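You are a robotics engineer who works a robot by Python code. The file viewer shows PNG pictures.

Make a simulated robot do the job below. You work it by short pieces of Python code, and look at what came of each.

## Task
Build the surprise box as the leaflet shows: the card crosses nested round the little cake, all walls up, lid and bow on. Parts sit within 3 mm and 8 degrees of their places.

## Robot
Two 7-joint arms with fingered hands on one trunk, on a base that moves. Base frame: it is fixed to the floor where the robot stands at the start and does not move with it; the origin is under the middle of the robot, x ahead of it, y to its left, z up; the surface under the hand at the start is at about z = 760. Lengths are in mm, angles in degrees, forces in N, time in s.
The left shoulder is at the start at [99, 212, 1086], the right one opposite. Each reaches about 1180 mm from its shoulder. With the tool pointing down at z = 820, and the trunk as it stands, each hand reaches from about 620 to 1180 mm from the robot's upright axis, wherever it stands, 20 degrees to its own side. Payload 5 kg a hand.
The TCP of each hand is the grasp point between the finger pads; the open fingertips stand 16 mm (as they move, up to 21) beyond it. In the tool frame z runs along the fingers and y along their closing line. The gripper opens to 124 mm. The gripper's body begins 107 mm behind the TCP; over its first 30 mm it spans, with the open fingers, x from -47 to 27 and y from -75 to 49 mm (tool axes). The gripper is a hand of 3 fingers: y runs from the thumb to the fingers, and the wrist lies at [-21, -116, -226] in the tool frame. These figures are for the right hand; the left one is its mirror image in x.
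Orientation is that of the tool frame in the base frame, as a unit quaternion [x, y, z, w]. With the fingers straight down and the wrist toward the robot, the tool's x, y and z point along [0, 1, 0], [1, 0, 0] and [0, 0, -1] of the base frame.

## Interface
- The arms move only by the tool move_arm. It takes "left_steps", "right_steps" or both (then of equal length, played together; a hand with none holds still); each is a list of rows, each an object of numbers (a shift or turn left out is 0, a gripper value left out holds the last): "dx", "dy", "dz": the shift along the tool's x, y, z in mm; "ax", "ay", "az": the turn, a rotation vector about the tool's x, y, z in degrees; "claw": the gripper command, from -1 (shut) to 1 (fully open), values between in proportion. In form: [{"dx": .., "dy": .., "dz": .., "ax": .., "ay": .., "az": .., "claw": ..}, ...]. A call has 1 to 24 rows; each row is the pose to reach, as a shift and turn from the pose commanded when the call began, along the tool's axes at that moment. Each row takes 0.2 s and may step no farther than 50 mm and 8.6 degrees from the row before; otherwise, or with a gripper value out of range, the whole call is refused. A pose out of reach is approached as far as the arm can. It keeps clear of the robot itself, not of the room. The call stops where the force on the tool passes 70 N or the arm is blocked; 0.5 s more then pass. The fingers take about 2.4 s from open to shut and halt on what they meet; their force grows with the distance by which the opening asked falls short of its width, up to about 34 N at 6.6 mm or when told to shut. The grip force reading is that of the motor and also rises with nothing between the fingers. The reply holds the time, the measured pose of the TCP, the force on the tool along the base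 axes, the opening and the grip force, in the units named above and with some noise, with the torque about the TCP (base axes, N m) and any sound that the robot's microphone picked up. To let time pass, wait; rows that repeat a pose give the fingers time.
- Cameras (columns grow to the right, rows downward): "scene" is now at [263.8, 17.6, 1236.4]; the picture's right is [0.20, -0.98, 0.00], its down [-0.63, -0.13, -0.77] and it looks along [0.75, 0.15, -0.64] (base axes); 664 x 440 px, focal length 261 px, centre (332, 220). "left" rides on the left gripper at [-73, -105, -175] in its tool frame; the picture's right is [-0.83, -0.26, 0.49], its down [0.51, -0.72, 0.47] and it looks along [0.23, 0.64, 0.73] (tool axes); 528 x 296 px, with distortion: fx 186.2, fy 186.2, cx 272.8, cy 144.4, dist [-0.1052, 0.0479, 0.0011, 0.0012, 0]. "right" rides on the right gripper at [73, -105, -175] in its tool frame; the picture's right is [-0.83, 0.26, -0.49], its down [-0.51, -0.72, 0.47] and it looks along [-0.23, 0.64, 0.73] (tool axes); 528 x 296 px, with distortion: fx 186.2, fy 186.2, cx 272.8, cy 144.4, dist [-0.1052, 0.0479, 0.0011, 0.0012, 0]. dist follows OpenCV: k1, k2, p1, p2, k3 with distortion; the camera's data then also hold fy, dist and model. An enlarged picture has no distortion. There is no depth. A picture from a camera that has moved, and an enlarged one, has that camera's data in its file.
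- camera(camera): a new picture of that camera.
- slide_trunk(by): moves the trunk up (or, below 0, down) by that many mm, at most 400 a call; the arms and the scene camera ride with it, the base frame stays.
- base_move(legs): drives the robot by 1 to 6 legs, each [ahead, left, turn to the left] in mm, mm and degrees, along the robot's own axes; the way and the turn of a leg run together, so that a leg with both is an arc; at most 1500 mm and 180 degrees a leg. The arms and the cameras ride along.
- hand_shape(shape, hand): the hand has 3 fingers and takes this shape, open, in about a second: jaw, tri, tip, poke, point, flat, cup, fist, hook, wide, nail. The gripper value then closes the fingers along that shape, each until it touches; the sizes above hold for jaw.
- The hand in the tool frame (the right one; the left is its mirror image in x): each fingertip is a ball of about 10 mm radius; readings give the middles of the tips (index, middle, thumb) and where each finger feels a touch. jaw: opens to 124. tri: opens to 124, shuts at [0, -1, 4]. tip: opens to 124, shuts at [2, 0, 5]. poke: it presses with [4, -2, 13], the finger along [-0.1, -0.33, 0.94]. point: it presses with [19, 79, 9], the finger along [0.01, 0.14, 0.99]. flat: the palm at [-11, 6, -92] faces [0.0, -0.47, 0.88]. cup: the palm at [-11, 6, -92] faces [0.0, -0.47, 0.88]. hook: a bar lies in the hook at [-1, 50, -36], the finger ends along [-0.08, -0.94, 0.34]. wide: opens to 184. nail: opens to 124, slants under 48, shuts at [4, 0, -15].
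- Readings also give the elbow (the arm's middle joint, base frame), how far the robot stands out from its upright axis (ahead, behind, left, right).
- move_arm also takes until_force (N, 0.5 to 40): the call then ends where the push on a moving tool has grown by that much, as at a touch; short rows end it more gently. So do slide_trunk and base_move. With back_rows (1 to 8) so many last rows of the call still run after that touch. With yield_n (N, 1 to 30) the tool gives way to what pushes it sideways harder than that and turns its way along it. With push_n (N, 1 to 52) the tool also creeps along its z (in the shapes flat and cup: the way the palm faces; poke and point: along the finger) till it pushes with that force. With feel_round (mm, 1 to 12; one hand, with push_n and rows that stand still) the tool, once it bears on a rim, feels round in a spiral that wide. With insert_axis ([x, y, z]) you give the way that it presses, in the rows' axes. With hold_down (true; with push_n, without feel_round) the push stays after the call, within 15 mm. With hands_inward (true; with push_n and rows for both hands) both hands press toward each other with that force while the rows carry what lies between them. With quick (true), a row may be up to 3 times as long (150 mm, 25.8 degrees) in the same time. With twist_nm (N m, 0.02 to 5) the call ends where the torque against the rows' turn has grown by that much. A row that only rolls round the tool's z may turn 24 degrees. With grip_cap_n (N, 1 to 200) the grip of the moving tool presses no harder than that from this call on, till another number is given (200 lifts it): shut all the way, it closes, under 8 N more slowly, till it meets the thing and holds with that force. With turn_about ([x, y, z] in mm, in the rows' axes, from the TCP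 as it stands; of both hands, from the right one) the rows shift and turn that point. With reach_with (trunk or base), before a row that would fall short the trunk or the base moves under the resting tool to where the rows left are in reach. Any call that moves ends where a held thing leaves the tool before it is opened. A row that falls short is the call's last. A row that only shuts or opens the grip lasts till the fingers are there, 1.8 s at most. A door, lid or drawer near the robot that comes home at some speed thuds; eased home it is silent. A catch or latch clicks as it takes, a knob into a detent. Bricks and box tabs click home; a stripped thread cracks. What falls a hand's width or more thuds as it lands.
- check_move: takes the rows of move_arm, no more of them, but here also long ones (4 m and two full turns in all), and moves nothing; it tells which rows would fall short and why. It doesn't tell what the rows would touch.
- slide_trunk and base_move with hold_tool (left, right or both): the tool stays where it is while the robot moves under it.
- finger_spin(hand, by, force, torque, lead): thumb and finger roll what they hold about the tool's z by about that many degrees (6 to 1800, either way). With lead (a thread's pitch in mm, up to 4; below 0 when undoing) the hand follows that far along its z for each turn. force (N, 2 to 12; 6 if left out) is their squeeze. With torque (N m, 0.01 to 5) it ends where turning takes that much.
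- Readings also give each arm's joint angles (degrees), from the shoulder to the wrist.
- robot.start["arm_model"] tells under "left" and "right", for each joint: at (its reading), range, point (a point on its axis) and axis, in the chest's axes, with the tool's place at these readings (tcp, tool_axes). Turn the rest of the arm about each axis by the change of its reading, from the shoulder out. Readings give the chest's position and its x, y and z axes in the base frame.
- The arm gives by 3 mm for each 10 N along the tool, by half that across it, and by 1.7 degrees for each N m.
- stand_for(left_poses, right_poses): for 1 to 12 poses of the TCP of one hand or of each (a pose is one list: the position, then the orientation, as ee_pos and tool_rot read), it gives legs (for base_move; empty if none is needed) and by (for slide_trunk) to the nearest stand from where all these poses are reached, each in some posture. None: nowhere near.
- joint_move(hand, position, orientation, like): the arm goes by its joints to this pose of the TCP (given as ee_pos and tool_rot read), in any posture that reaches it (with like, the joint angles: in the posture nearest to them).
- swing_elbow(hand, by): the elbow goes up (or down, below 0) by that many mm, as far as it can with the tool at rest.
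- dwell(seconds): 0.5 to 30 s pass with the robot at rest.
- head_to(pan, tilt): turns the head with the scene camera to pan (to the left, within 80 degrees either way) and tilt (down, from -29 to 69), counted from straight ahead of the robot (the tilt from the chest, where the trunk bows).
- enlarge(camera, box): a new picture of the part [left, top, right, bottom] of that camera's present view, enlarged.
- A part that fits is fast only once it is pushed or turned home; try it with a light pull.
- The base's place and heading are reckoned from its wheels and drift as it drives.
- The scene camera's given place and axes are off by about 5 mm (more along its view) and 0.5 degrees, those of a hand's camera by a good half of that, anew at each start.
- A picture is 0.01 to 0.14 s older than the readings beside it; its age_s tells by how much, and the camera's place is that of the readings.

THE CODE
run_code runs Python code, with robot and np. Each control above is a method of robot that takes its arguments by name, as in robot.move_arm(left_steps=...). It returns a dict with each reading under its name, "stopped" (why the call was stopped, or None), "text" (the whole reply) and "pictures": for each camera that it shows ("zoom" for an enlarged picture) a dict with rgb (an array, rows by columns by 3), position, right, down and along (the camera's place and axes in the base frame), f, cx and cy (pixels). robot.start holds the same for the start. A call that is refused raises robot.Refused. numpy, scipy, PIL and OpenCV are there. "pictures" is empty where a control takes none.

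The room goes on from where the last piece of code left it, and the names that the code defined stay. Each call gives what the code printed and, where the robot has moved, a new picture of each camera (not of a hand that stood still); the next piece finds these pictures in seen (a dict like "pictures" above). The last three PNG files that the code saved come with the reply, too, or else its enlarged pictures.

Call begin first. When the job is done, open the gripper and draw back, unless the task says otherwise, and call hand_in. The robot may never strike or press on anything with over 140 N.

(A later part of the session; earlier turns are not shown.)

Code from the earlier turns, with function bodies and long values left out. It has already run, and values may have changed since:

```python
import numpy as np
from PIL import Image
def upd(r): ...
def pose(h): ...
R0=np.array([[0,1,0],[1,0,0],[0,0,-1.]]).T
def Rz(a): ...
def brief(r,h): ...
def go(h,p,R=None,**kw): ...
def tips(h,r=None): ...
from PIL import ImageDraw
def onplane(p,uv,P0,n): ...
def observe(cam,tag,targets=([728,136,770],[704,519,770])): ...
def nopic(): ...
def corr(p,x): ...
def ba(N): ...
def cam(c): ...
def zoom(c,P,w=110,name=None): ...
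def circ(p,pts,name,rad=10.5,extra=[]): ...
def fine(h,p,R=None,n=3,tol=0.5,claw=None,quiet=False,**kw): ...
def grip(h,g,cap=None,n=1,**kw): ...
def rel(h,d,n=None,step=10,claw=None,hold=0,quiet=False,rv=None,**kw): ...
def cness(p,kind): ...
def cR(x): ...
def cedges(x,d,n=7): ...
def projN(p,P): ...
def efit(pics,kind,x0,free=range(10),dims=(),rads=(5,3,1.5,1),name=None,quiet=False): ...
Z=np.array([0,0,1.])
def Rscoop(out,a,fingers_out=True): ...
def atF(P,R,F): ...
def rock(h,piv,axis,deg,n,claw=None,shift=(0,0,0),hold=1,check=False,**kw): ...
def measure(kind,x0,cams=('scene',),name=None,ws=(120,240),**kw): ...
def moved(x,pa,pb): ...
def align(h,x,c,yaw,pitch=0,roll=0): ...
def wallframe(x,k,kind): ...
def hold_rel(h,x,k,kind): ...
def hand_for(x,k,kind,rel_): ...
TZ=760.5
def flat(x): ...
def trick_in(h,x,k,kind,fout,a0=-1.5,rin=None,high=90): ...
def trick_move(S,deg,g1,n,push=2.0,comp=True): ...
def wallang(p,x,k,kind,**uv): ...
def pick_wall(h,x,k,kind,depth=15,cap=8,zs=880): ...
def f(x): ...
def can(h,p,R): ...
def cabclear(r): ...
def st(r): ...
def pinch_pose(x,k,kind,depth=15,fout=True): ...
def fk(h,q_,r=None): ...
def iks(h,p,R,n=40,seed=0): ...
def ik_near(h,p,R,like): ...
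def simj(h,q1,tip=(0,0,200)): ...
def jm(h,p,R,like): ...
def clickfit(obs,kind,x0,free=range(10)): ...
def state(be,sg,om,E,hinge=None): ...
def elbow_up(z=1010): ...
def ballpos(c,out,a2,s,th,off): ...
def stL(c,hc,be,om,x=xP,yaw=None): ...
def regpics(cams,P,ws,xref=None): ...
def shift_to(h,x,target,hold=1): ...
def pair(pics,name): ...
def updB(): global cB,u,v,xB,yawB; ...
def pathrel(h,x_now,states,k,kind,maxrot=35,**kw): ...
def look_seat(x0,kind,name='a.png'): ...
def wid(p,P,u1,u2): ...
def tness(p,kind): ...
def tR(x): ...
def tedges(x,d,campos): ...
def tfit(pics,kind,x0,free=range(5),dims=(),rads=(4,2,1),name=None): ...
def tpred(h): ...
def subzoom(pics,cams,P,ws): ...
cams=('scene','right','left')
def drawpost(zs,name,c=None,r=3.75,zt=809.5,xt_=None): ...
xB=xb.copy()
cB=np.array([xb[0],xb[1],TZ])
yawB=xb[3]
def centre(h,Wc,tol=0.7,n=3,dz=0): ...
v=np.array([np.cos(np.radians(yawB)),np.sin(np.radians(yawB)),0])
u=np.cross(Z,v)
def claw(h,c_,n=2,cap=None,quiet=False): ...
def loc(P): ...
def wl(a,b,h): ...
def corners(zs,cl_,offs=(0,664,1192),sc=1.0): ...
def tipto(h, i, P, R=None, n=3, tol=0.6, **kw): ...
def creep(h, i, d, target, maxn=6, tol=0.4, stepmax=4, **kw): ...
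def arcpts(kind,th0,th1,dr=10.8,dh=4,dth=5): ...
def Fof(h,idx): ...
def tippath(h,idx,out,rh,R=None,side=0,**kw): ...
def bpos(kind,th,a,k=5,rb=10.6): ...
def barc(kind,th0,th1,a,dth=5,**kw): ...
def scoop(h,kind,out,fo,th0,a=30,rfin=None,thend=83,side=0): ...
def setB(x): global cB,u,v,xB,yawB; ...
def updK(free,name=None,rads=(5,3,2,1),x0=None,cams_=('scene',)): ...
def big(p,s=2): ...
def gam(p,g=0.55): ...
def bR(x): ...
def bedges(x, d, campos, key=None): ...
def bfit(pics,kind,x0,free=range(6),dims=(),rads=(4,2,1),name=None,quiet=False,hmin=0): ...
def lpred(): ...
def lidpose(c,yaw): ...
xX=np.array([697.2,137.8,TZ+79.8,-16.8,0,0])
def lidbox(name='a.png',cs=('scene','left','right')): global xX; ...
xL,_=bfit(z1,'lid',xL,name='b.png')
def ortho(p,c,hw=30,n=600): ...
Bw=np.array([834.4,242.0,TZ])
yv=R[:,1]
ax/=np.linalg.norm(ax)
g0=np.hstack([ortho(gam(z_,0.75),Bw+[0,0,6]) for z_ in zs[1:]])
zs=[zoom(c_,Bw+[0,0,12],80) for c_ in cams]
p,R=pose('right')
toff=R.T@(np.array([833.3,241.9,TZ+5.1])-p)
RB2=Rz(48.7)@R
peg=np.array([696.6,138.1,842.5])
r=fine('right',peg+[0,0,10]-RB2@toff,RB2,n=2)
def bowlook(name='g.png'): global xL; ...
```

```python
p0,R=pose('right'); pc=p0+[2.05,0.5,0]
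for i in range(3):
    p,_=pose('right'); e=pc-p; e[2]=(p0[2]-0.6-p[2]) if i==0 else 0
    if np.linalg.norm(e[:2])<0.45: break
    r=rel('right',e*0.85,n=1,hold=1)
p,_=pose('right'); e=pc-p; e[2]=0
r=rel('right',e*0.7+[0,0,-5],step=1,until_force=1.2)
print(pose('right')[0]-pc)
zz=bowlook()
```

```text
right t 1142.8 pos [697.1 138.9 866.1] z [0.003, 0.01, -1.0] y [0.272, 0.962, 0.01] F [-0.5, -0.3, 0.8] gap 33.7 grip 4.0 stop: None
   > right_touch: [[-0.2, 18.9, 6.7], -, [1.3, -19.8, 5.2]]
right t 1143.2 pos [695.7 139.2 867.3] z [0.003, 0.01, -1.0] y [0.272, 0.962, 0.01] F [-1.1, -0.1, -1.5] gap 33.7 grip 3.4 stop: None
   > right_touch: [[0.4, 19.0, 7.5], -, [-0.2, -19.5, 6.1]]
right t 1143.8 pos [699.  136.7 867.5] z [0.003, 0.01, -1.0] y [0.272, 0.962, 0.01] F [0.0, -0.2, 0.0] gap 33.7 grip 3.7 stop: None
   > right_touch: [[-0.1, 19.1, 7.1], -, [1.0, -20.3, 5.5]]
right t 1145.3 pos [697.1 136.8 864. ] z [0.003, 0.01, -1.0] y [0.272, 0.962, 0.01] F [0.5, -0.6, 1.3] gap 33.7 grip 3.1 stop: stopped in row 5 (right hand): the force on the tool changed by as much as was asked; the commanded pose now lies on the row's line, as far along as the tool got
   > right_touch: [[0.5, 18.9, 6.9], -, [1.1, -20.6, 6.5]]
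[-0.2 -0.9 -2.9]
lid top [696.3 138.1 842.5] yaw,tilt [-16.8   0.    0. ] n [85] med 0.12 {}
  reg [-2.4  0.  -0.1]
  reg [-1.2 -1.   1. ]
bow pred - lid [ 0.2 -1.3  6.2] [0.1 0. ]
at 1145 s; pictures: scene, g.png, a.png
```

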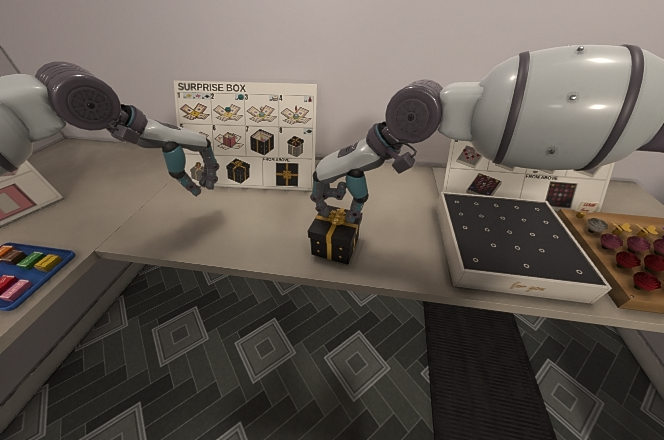

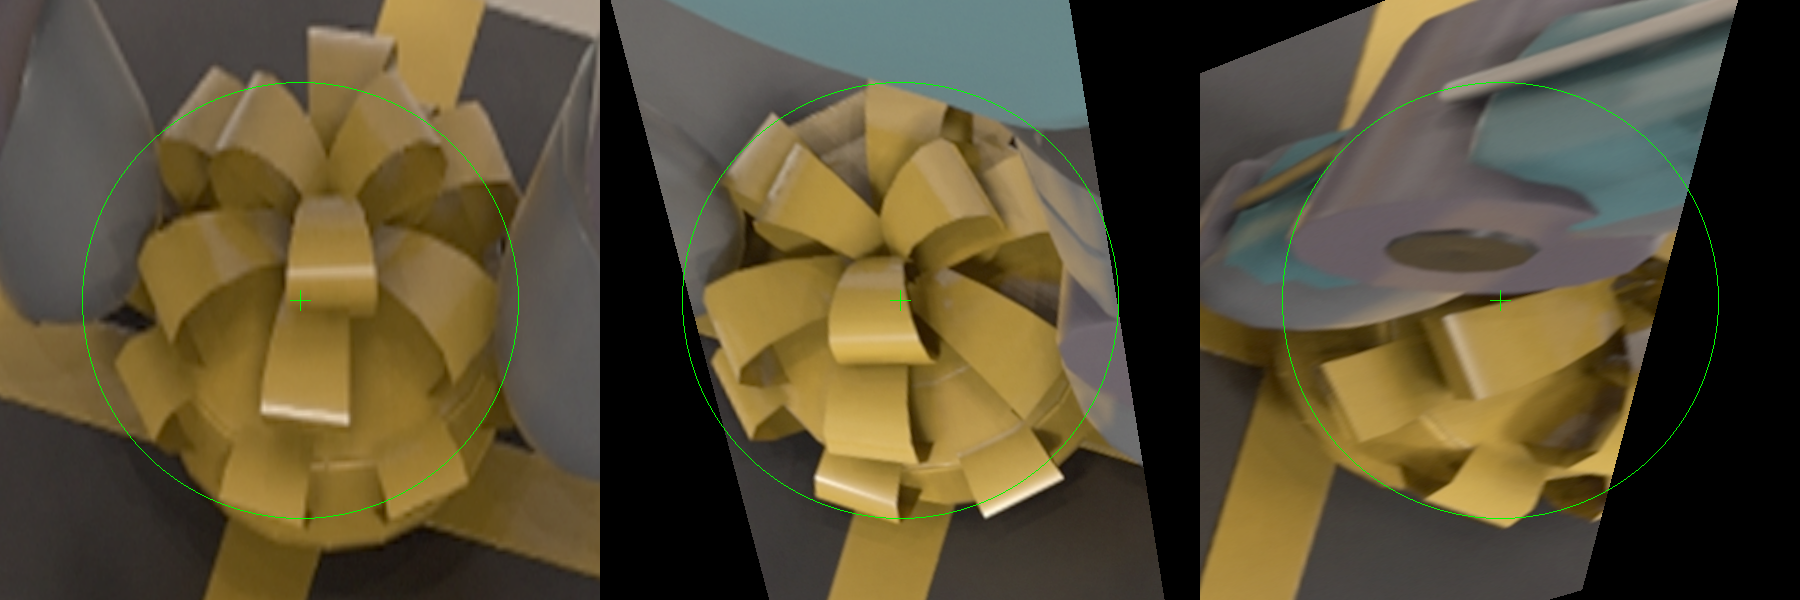

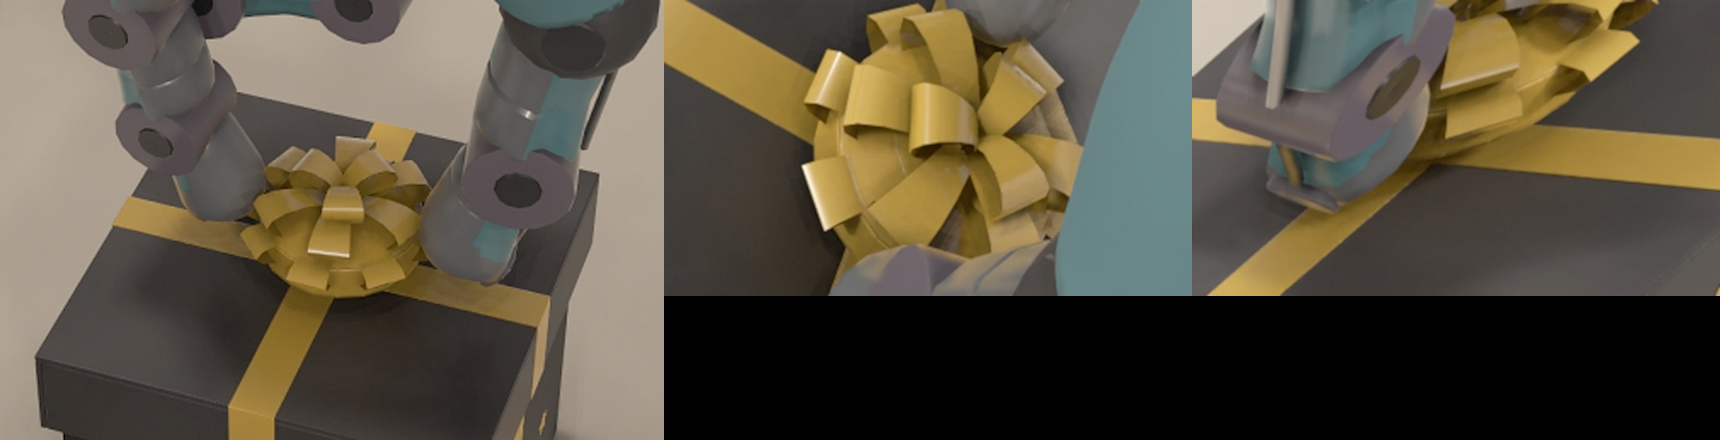

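```python
r=rel('right',[0.3,2.1,0.8],n=2,hold=1)
zz=bowlook()
```

```text
right t 1145.9 pos [698.  139.5 865. ] z [0.003, 0.01, -1.0] y [0.272, 0.962, 0.01] F [0.2, -0.8, 0.6] gap 34.2 grip 3.4 stop: None
   > right_touch: [[-0.6, 19.0, 7.1], -, [1.8, -19.7, 6.4]]
lid top [696.3 138.1 842.5] yaw,tilt [-16.8   0.    0. ] n [80] med 0.11 {}
  reg [-2.4 -0.2  1.8]
  reg [-1.3 -1.1  0.9]
bow pred - lid [1.1 1.4 7.2] [0.1 0. ]
at 1146 s; pictures: scene, g.png, a.png
```

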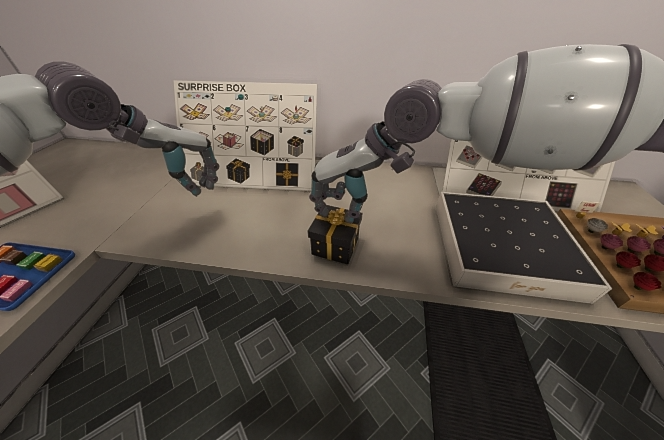

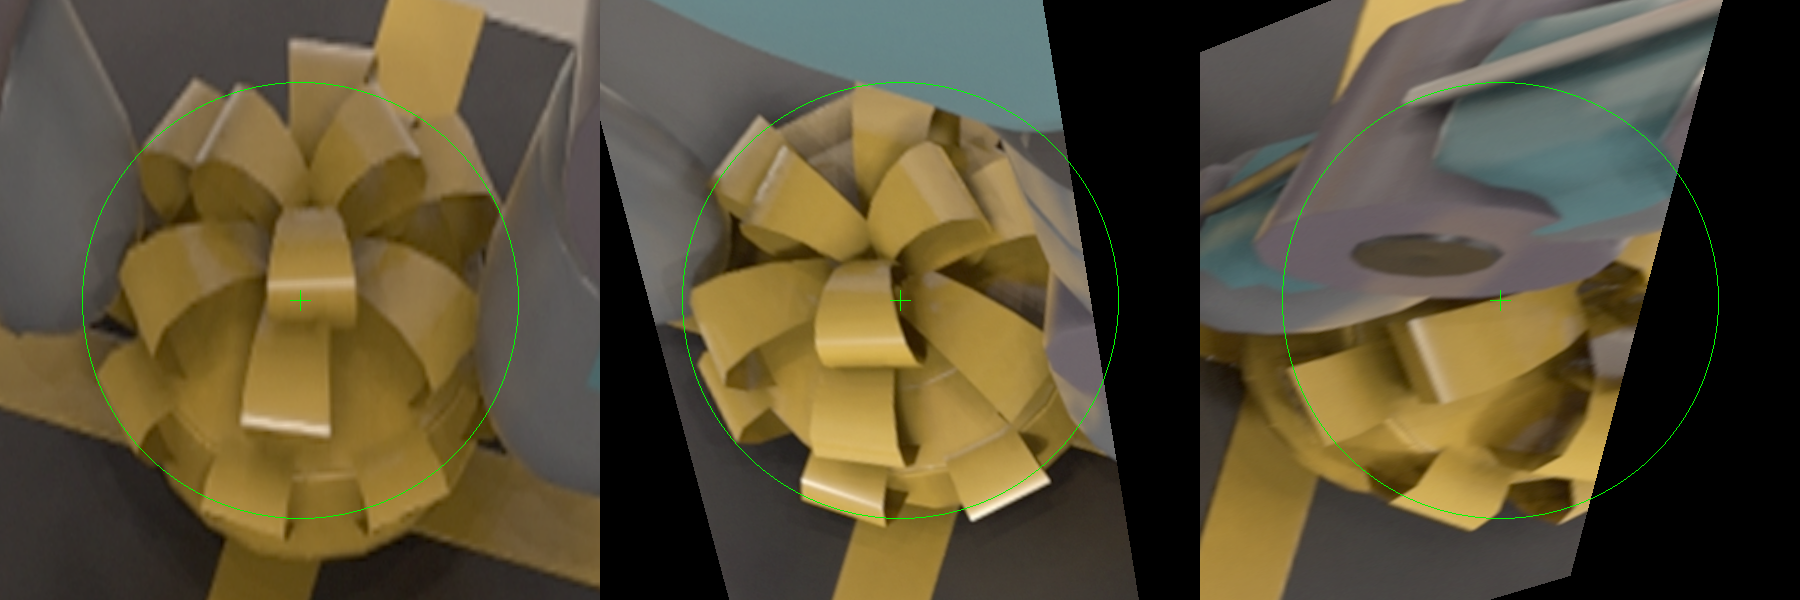

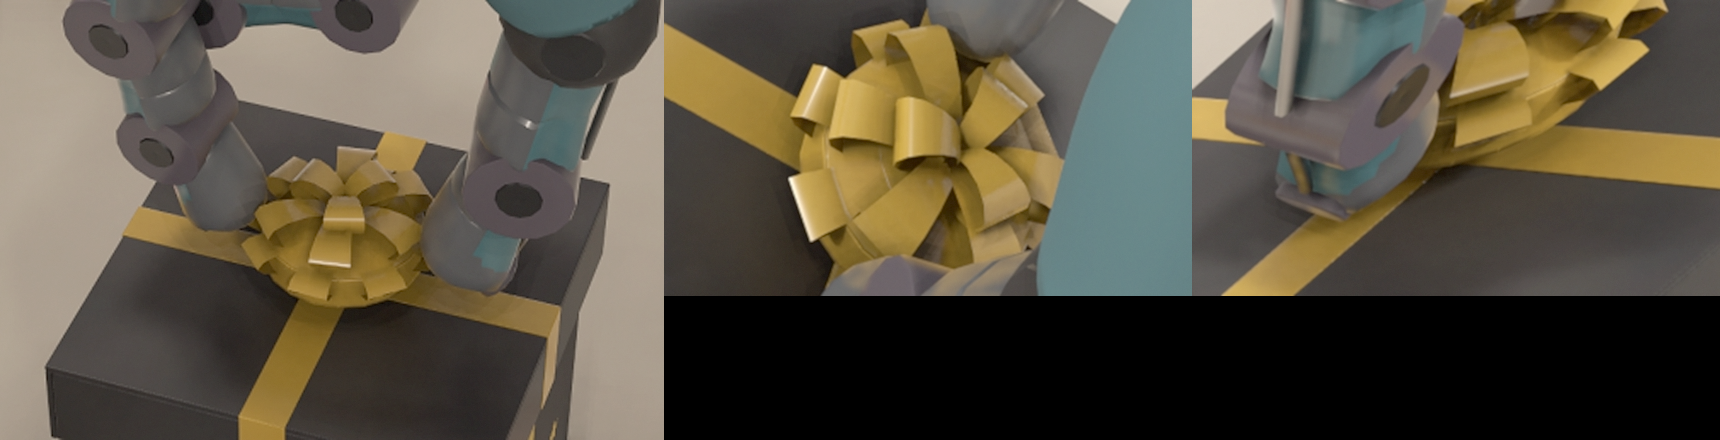

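```python
r=rel('right',[0.75,0.4,0.0],n=1,hold=1)
r=rel('right',[0,0,-9],step=1,until_force=2.5)
zz=bowlook()
```

```text
right t 1146.4 pos [697.7 139.8 866.7] z [0.003, 0.01, -1.0] y [0.272, 0.962, 0.01] F [0.5, -0.1, -0.1] gap 33.8 grip 3.6 stop: None
   > right_touch: [[0.1, 18.4, 7.1], -, [0.3, -19.8, 6.2]]
right t 1148.9 pos [697.  139.1 859. ] z [0.003, 0.01, -1.0] y [0.272, 0.962, 0.01] F [0.3, 0.1, 0.4] gap 33.7 grip 3.7 stop: stopped in row 9 (right hand): the force on the tool changed by as much as was asked; the commanded pose now lies on the row's line, as far along as the tool got
   > right_touch: [[-0.5, 18.7, 6.7], -, [1.5, -20.5, 6.6]]
lid top [696.1 137.9 842.5] yaw,tilt [-16.8   0.    0. ] n [77] med 0.11 {}
  reg [-2.3  0.1  0.6]
  reg [-1.2 -0.9  1. ]
bow pred - lid [0.3 1.2 1.2] [0.1 0. ]
at 1149 s; pictures: scene, right, g.png, a.png
```

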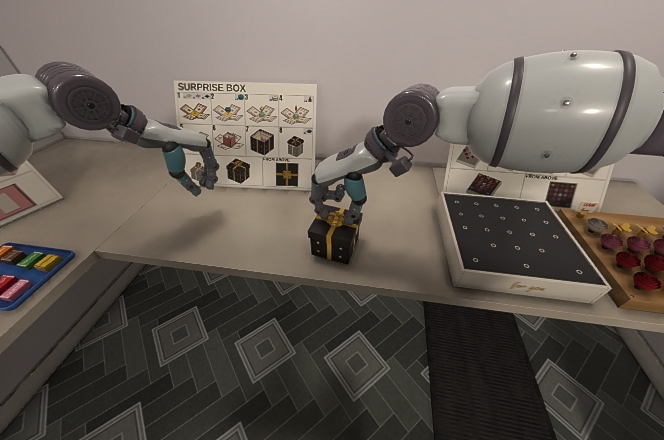

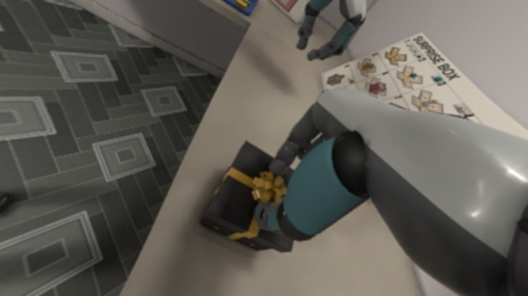

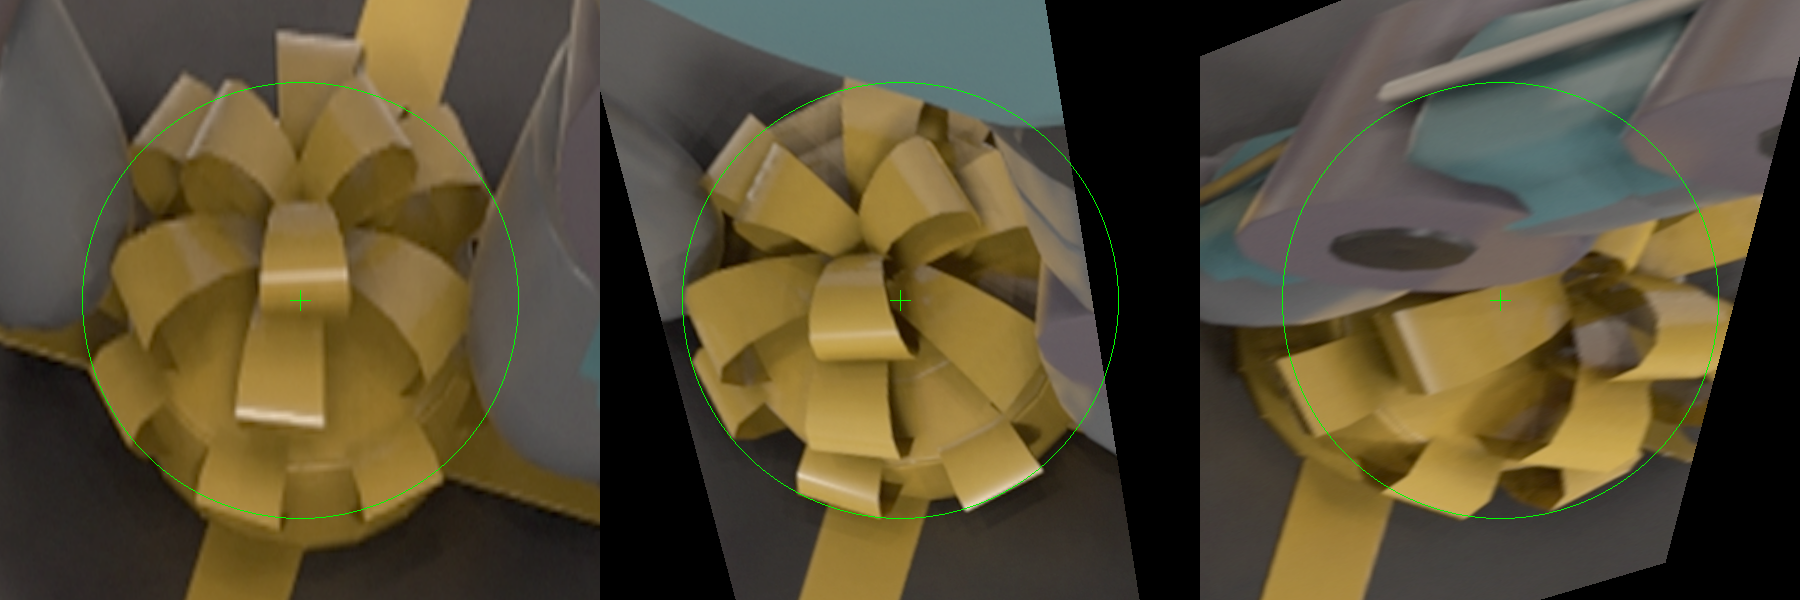

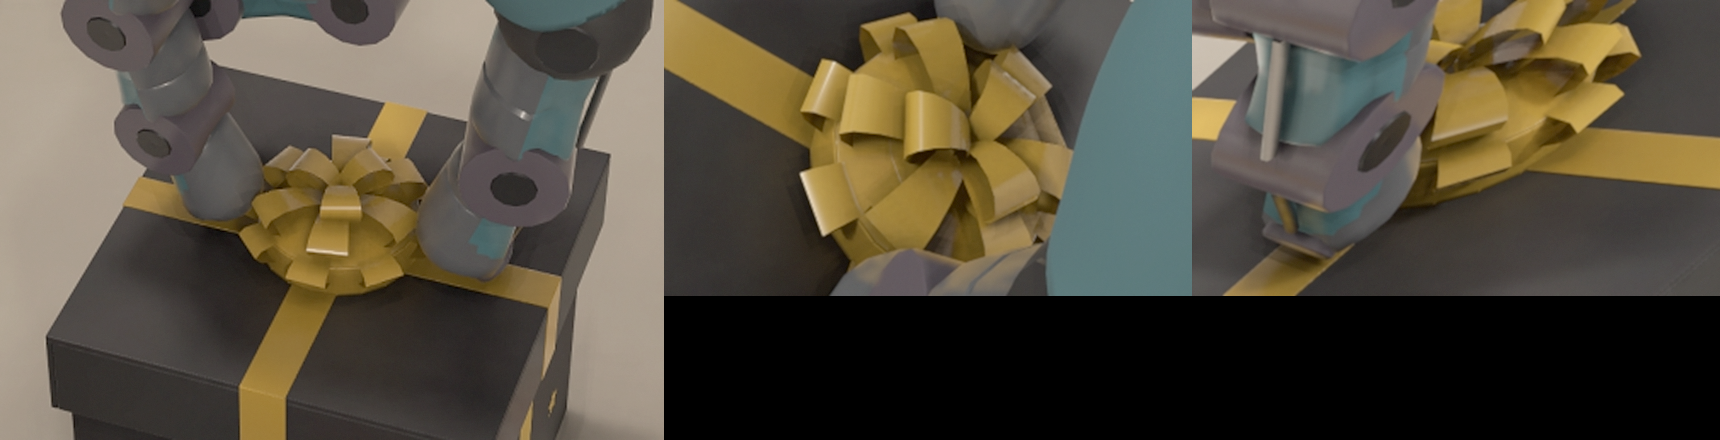

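```python
r=grip('right',46,n=3,cap=200)
r=rel('right',[0,0,40],step=8,until_force=3)
zs=[zoom(c_,np.r_[xL[:2],848],90) for c_ in cams]
pair([gam(z_,0.75) for z_ in zs],'b.png')
r=grip('right',1,n=4)
print(tips('right')-np.r_[xL[:2],842.5])
```

```text
right t 1150.5 pos [697.1 139.  858.9] z [0.003, 0.01, -1.0] y [0.272, 0.962, 0.01] F [1.0, 0.1, 0.6] gap 45.1 grip 0.1 stop: None
   > right_touch: [-, -, [5.2, -39.2, 16.0]]
right t 1152.7 pos [699.4 139.4 899.4] z [0.003, 0.01, -1.0] y [0.272, 0.962, 0.01] F [-0.4, -0.6, 0.6] gap 45.3 grip 0.0 stop: None
right t 1155.4 pos [699.3 139.5 899.4] z [0.003, 0.01, -1.0] y [0.272, 0.962, 0.01] F [-0.3, -0.9, 0.1] gap 0.0 grip 33.9 stop: None
[[  1.3   7.   51.9]
 [ 13.9  -6.8 123. ]
 [  2.5  -6.2  53.7]]
at 1156 s; pictures: scene, right, b.png
```

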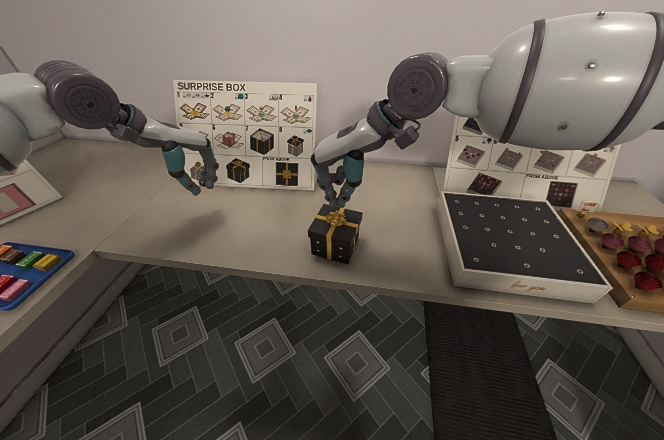

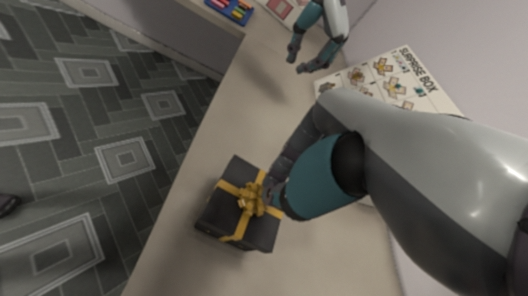

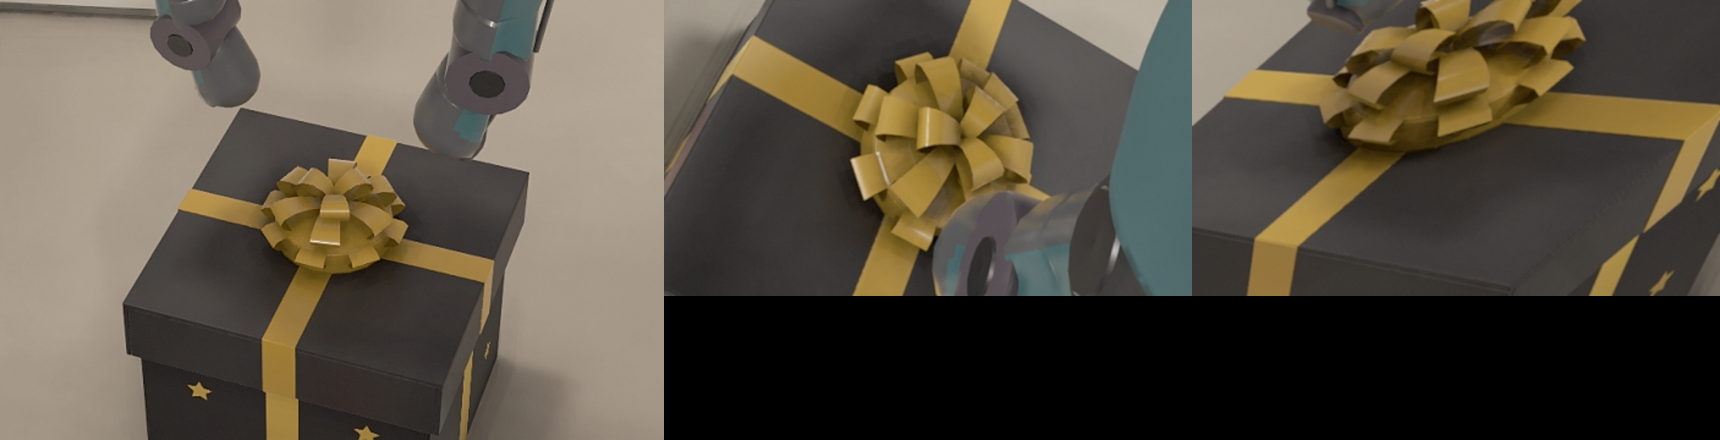

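```python
r=grip('right',6,n=3)
t=tips('right'); m=(t[0]+t[2])/2; d=np.r_[xL[:2]-m[:2],0]+[0.7,0.7,0]
r=rel('right',d+[0,0,-15],step=8)
r=rel('right',[0,0,-20],step=1.5,until_force=2)
print(tips('right')-np.r_[xL[:2],842.5])
r=upd(robot.move_arm(right_steps=[dict(dz=0)]*8,push_n=7)); brief(r,'right')
print(tips('right')-np.r_[xL[:2],842.5])
zs=[zoom(c_,np.r_[xL[:2],848],90) for c_ in cams]
pair([gam(z_,0.75) for z_ in zs],'a.png')
```

```text
right t 1156.9 pos [699.3 139.5 899.4] z [0.003, 0.01, -1.0] y [0.272, 0.962, 0.01] F [-0.8, -0.1, 0.4] gap 5.5 grip 0.0 stop: None
right t 1157.7 pos [699.7 136.8 884.2] z [0.003, 0.01, -1.0] y [0.272, 0.962, 0.01] F [-0.4, 0.0, -0.1] gap 5.5 grip 0.1 stop: None
right t 1159.9 pos [696.5 138.8 875.4] z [0.003, 0.01, -1.0] y [0.272, 0.962, 0.01] F [0.0, -0.1, 1.5] gap 5.9 grip 0.1 stop: stopped in row 9 (right hand): the force on the tool changed by as much as was asked; the commanded pose now lies on the row's line, as far along as the tool got
   > right_touch: [[2.2, 7.9, 12.9], -, [0.6, -10.0, 12.5]]
   > heard: snap
[[  1.   13.5  28.1]
 [ 11.7  -6.8  90. ]
 [ -3.8 -12.5  29.1]]
right t 1162.0 pos [698.  139.5 873.5] z [0.002, 0.016, -1.0] y [0.271, 0.962, 0.016] F [-0.8, 1.5, 6.4] gap 8.9 grip 5.0 stop: None
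   > right_touch: [[0.5, 13.5, 15.3], -, [1.1, -11.9, 12.1]]
[[  2.5  14.3  26.3]
 [ 13.4  -6.5  92. ]
 [ -2.2 -11.7  28.1]]
at 1162 s; pictures: scene, right, a.png
```

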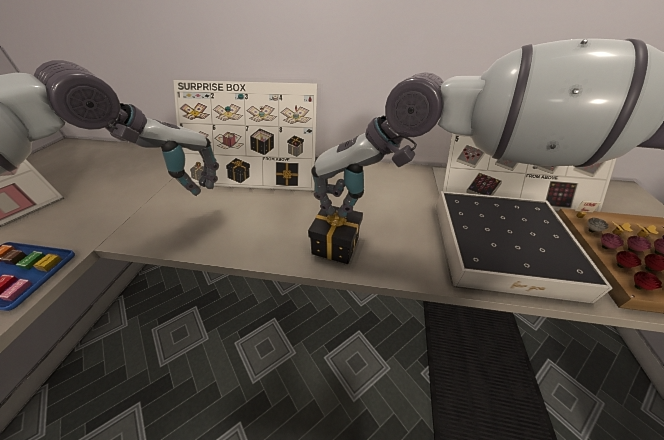

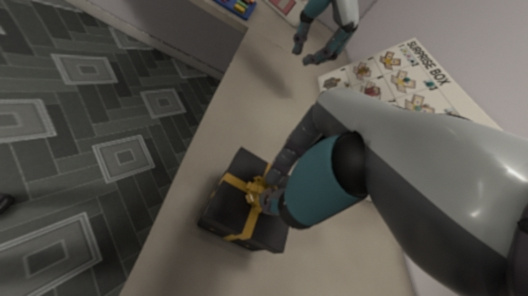

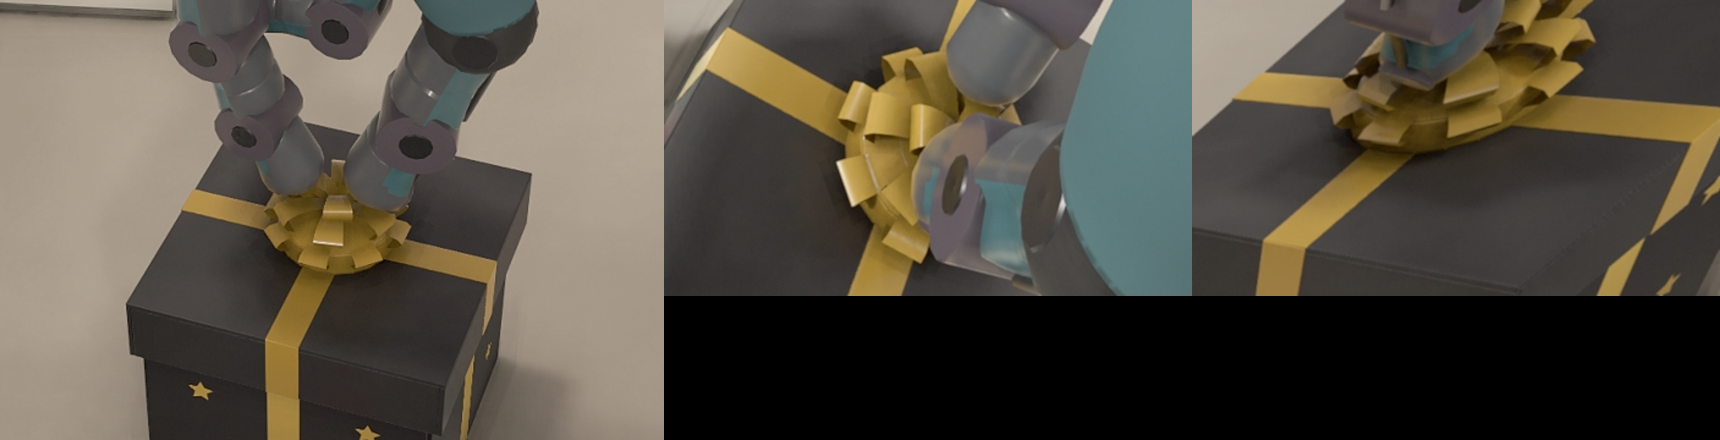

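```python
r=rel('right',[0,0,6],step=2)
r=rel('right',[0,0,70],step=15,quiet=True)
r=go('right',wl(60,-50,215),Rz(yawB+70)@R0); st(r)
r=upd(robot.hand_shape(shape='jaw',hand='right')); r=claw('right',1,n=6)
z1=zoom('scene',np.r_[xX[:2],TZ+50],120)
xL,_=bfit([z1],'lid',np.r_[xL[:2],842.5,xL[3],0,0]); xL2,_=bfit([z1],'lid',np.r_[xL[:2],842.5,xL[3],0,0],free=[0,1,3])
xX2,_=bfit([z1],'box',xX,free=[0,1,3],rads=(2,1)); print('lid-box',xL2-xX2)
Image.fromarray(big(gam(z1,0.7))['rgb']).save('h.png')
z2=zoom('right',np.r_[xL[:2],842.],170); z3=zoom('left',np.r_[xX[:2],TZ+45],200)
pair([gam(z2,0.7),gam(z3,0.7)],'i.png')
x,_=bfit([z2],'lid',xL2,free=[0,1,2],rads=(5,3,2,1)); z2=dict(z2,position=z2['position']+xL2[:3]-x[:3])
Image.fromarray(ortho(gam(z2,0.7),np.r_[xL2[:2],848.],hw=65,n=780)).rotate(-xL2[3]).save('g.png')
```

```text
right t 1163.5 pos [698.  137.6 875.6] z [0.002, 0.012, -1.0] y [0.271, 0.962, 0.012] F [0.9, 0.5, 1.1] gap 4.5 grip 12.4 stop: stopped in row 3 (right hand): the held thing left the tool; the commanded pose is now the measured one
right t 1166.1 pos [738.6  70.3 976.2] z [-0.004, 0.001, -1.0] y [0.596, 0.803, -0.001] F [0.1, -0.5, 0.8] gap 3.4 grip 0.0 stop: None
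None [444.0, -402.1, 1203.6] 421 [145.8, 45.2, -101.3, 107.8, 98.5, -52.1, 9.5]
right t 1168.3 pos [738.7  70.3 975.1] z [-0.006, 0.002, -1.0] y [0.596, 0.803, -0.002] F [-0.3, 0.5, 0.0] gap 115.5 grip 0.1 stop: None
lid top [695.2 136.3 843.2] yaw,tilt [-16.8  -0.    0.3] n [90] med 0.1 {}
lid top [696.  136.3 842.5] yaw,tilt [-16.8   0.    0. ] n [91] med 0.13 {}
box top [697.4 137.7 840.3] yaw,tilt [-16.8   0.    0. ] n [64] med 0.17 {}
lid-box [-1.4 -1.4  2.2 -0.   0.   0. ]
lid top [699.2 137.2 840.7] yaw,tilt [-16.8   0.    0. ] n [68] med 0.09 {}
at 1170 s; pictures: scene, right, h.png, i.png, g.png
```

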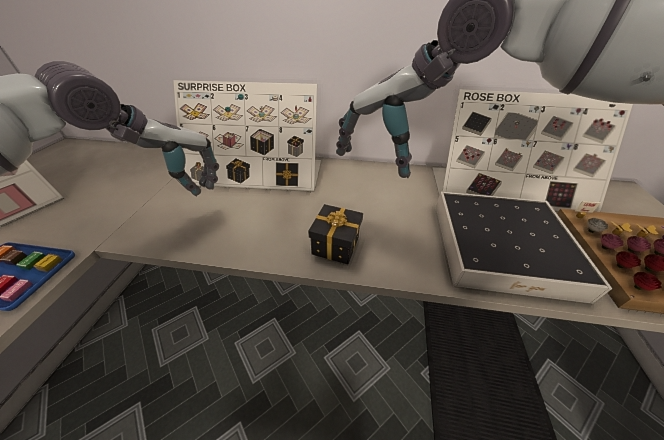

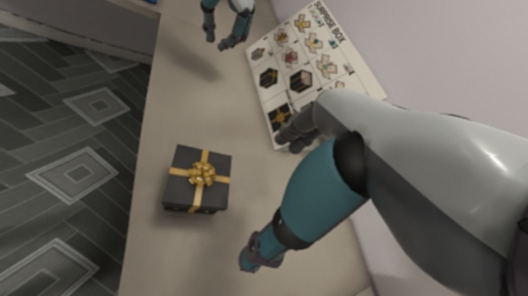

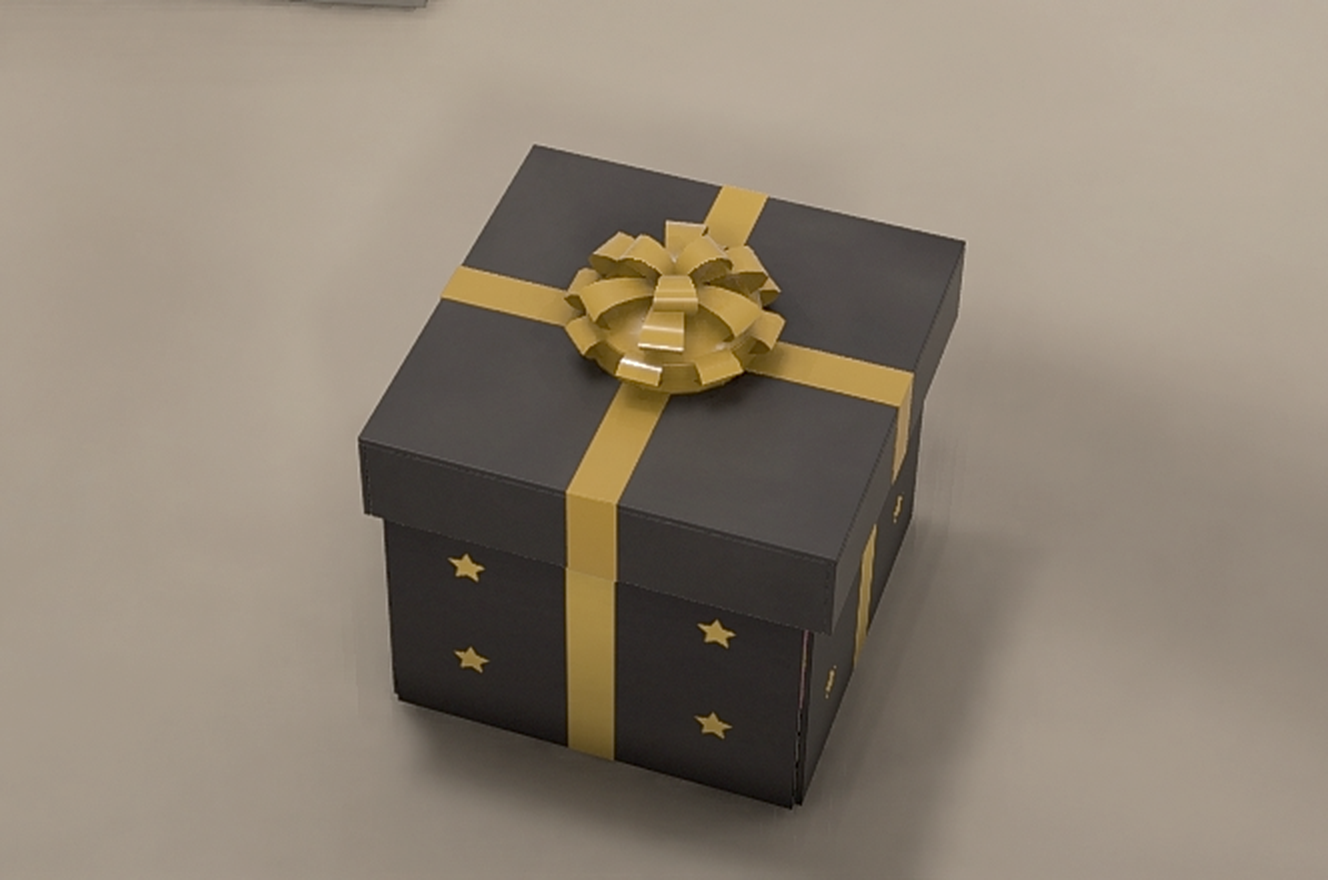

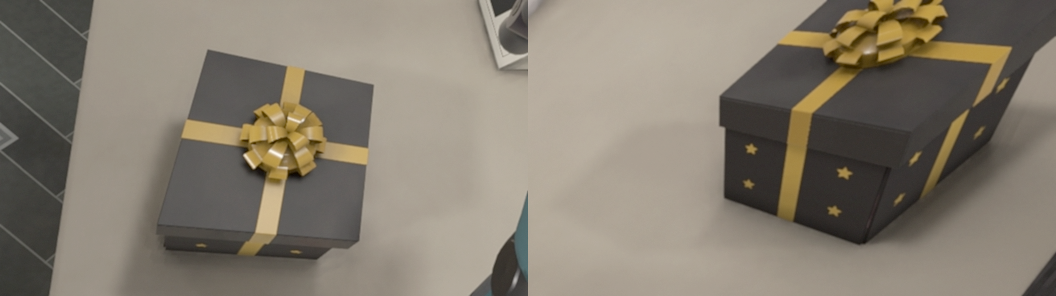

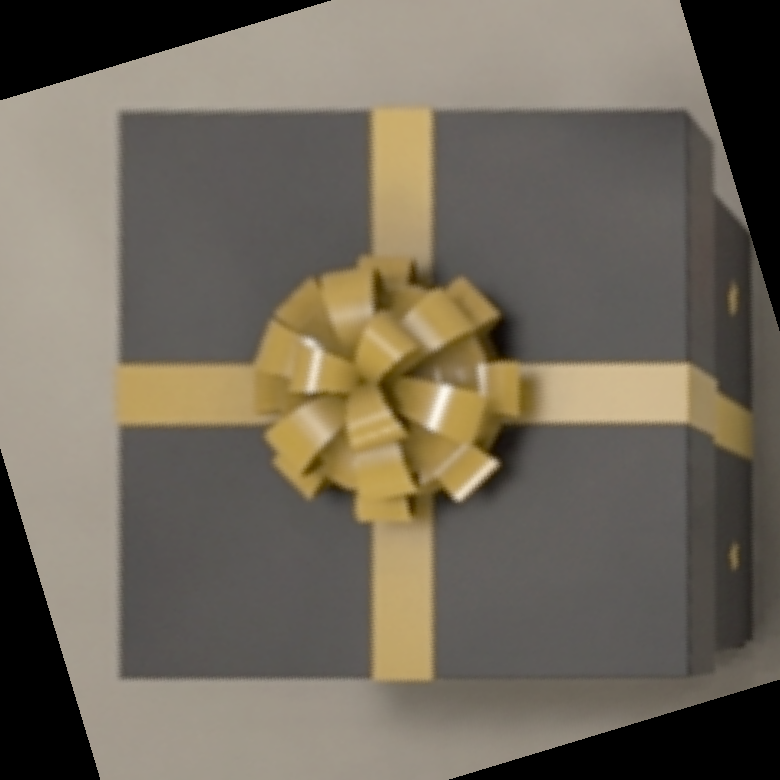

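```python
x=xB.copy(); x[:2]=xX2[:2]; x[3]=xX2[3]; setB(x)
def lidoff():
    z1=zoom('scene',np.r_[cB[:2],TZ+50],120)
    a,_=bfit([z1],'lid',np.r_[xL2[:2],842.3,xL2[3],0,0],free=[0,1,3],quiet=True); b,_=bfit([z1],'box',xX2,free=[0,1,3],rads=(2,1),quiet=True)
    d=a[:3]-b[:3]; print('lid-box v,u',round(d@v,2),round(d@u,2),'yaw',round(a[3]-b[3],2),'box',loc(b[:3])[0][:2]); return d@v,d@u
R_=Rscoop(-u,15,False)
r=tippath('right',[2],-u,[(70,135)],R_); st(r)
r=tippath('right',[2],-u,[(66,71)],R_,step=12,until_force=2)
r=tippath('right',[2],-u,[(62,71)],R_,step=2,until_force=2)
for i in range(7):
    dv,du=lidoff()
    if du>-0.5: break
    r=rel('right',u*0.8,n=1,hold=1,quiet=True); print(loc(tips('right'))[2])
r=rel('right',-7*u,n=2,quiet=True); r=rel('right',[0,0,70],step=20,quiet=True)
lidoff()
Image.fromarray(big(gam(zoom('scene',np.r_[cB[:2],TZ+50],120),0.7))['rgb']).save('h.png')
```

```text
tips [array([  0.9, -68.7, 133.9])] None [-0.9, 0.2, 0.4] None
None [450.1, -414.7, 1123.3] 412 [132.9, 47.1, -96.4, 112.6, 104.3, -35.4, -14.1]
tips [array([  1.1, -64.3,  69.5])] None [0.1, -0.6, -0.7] None
tips [array([  0.8, -62.1,  72.2])] None [0.0, 0.1, 0.4] None
lid-box v,u -0.79 -1.64 yaw 0.1 box [0.1 0.1]
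[ -0.1 -62.   72.4]
lid-box v,u -0.78 -1.64 yaw 0.05 box [ 0.1 -0. ]
[  0.  -62.   72.4]
lid-box v,u -0.79 -1.65 yaw 0.07 box [0.1 0. ]
[  0.7 -61.7  72.6]
lid-box v,u -0.79 -1.64 yaw 0.06 box [0. 0.]
[  0.6 -59.7  72. ]
lid-box v,u -0.79 -1.49 yaw 0.13 box [-0.  0.]
[  0.7 -59.5  70.8]
lid-box v,u -0.71 -1.24 yaw 0.23 box [0. 0.]
[  0.3 -57.8  71.3]
lid-box v,u -0.82 -0.24 yaw 0.12 box [0. 0.]
lid-box v,u -0.79 -0.3 yaw -0.0 box [-0.   0.1]
at 1186 s; pictures: scene, right, h.png
```

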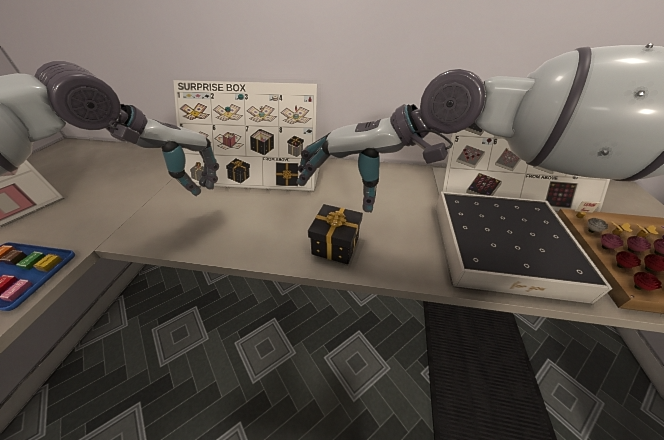

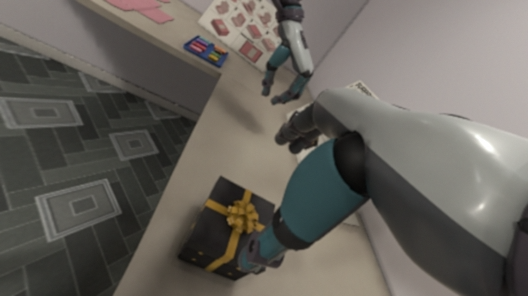

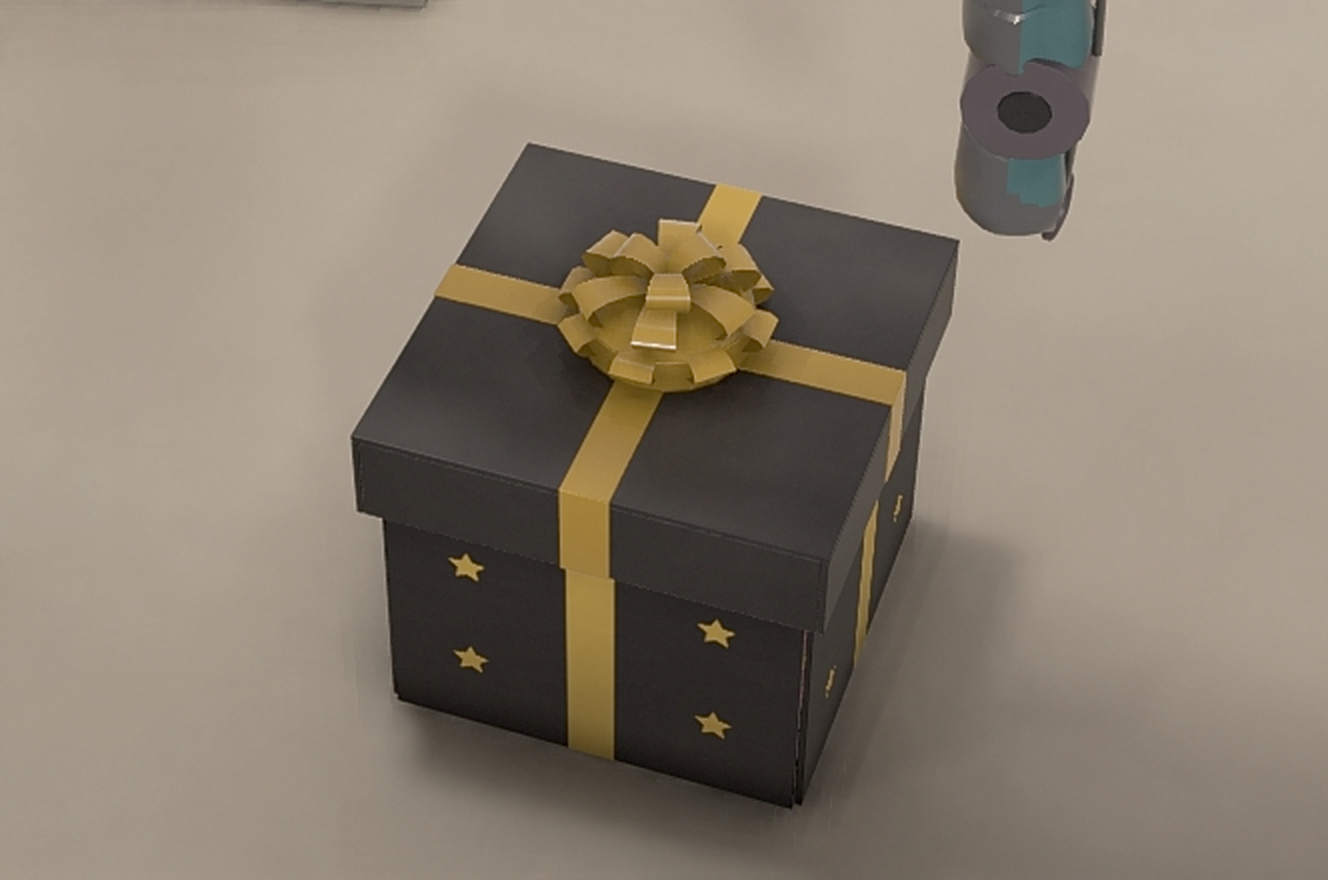

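```python
r=rel('right',[0,0,40],step=20,quiet=True)
r=go('right',np.array([700,-20,1010.]),Rz(50)@R0); st(r)
r=claw('left',1,n=8)
r=go('left',np.array([720,470,990.]),Rz(-30)@R0)
r=upd(robot.dwell(seconds=3))
lidoff()
p=cam('scene')
Image.fromarray(np.vstack([big(robot.start['pictures']['scene'])['rgb'],big(p)['rgb']])).save('j.png')
Image.fromarray(big(gam(zoom('scene',np.r_[cB[:2],TZ+50],120),0.7))['rgb']).save('h.png')
print(r['right_finger_gap'],r['left_finger_gap'])
```

```text
right t 1190.8 pos [ 701.3  -20.4 1008.3] z [-0.007, 0.009, -1.0] y [0.646, 0.763, 0.002] F [-0.3, 0.0, -0.6] gap 115.5 grip 0.0 stop: None
None [367.4, -469.9, 1199.0] 336 [150.6, 56.7, -101.1, 113.8, 101.9, -56.3, 7.6]
left t 1197.5 pos [764.9 459.5 880.4] z [0.002, 0.001, -1.0] y [0.867, -0.498, 0.001] F [-0.7, -1.0, 0.3] gap 116.7 grip 0.0 stop: None
left t 1198.9 pos [719.3 468.7 990.3] z [0.003, 0.002, -1.0] y [0.867, -0.498, 0.002] F [-0.6, 0.3, 0.2] gap 116.7 grip 0.0 stop: None
lid-box v,u -0.83 -0.32 yaw -0.04 box [-0.   0.1]
115.5 116.7
at 1204 s; pictures: scene, right, left, j.png, h.png
```

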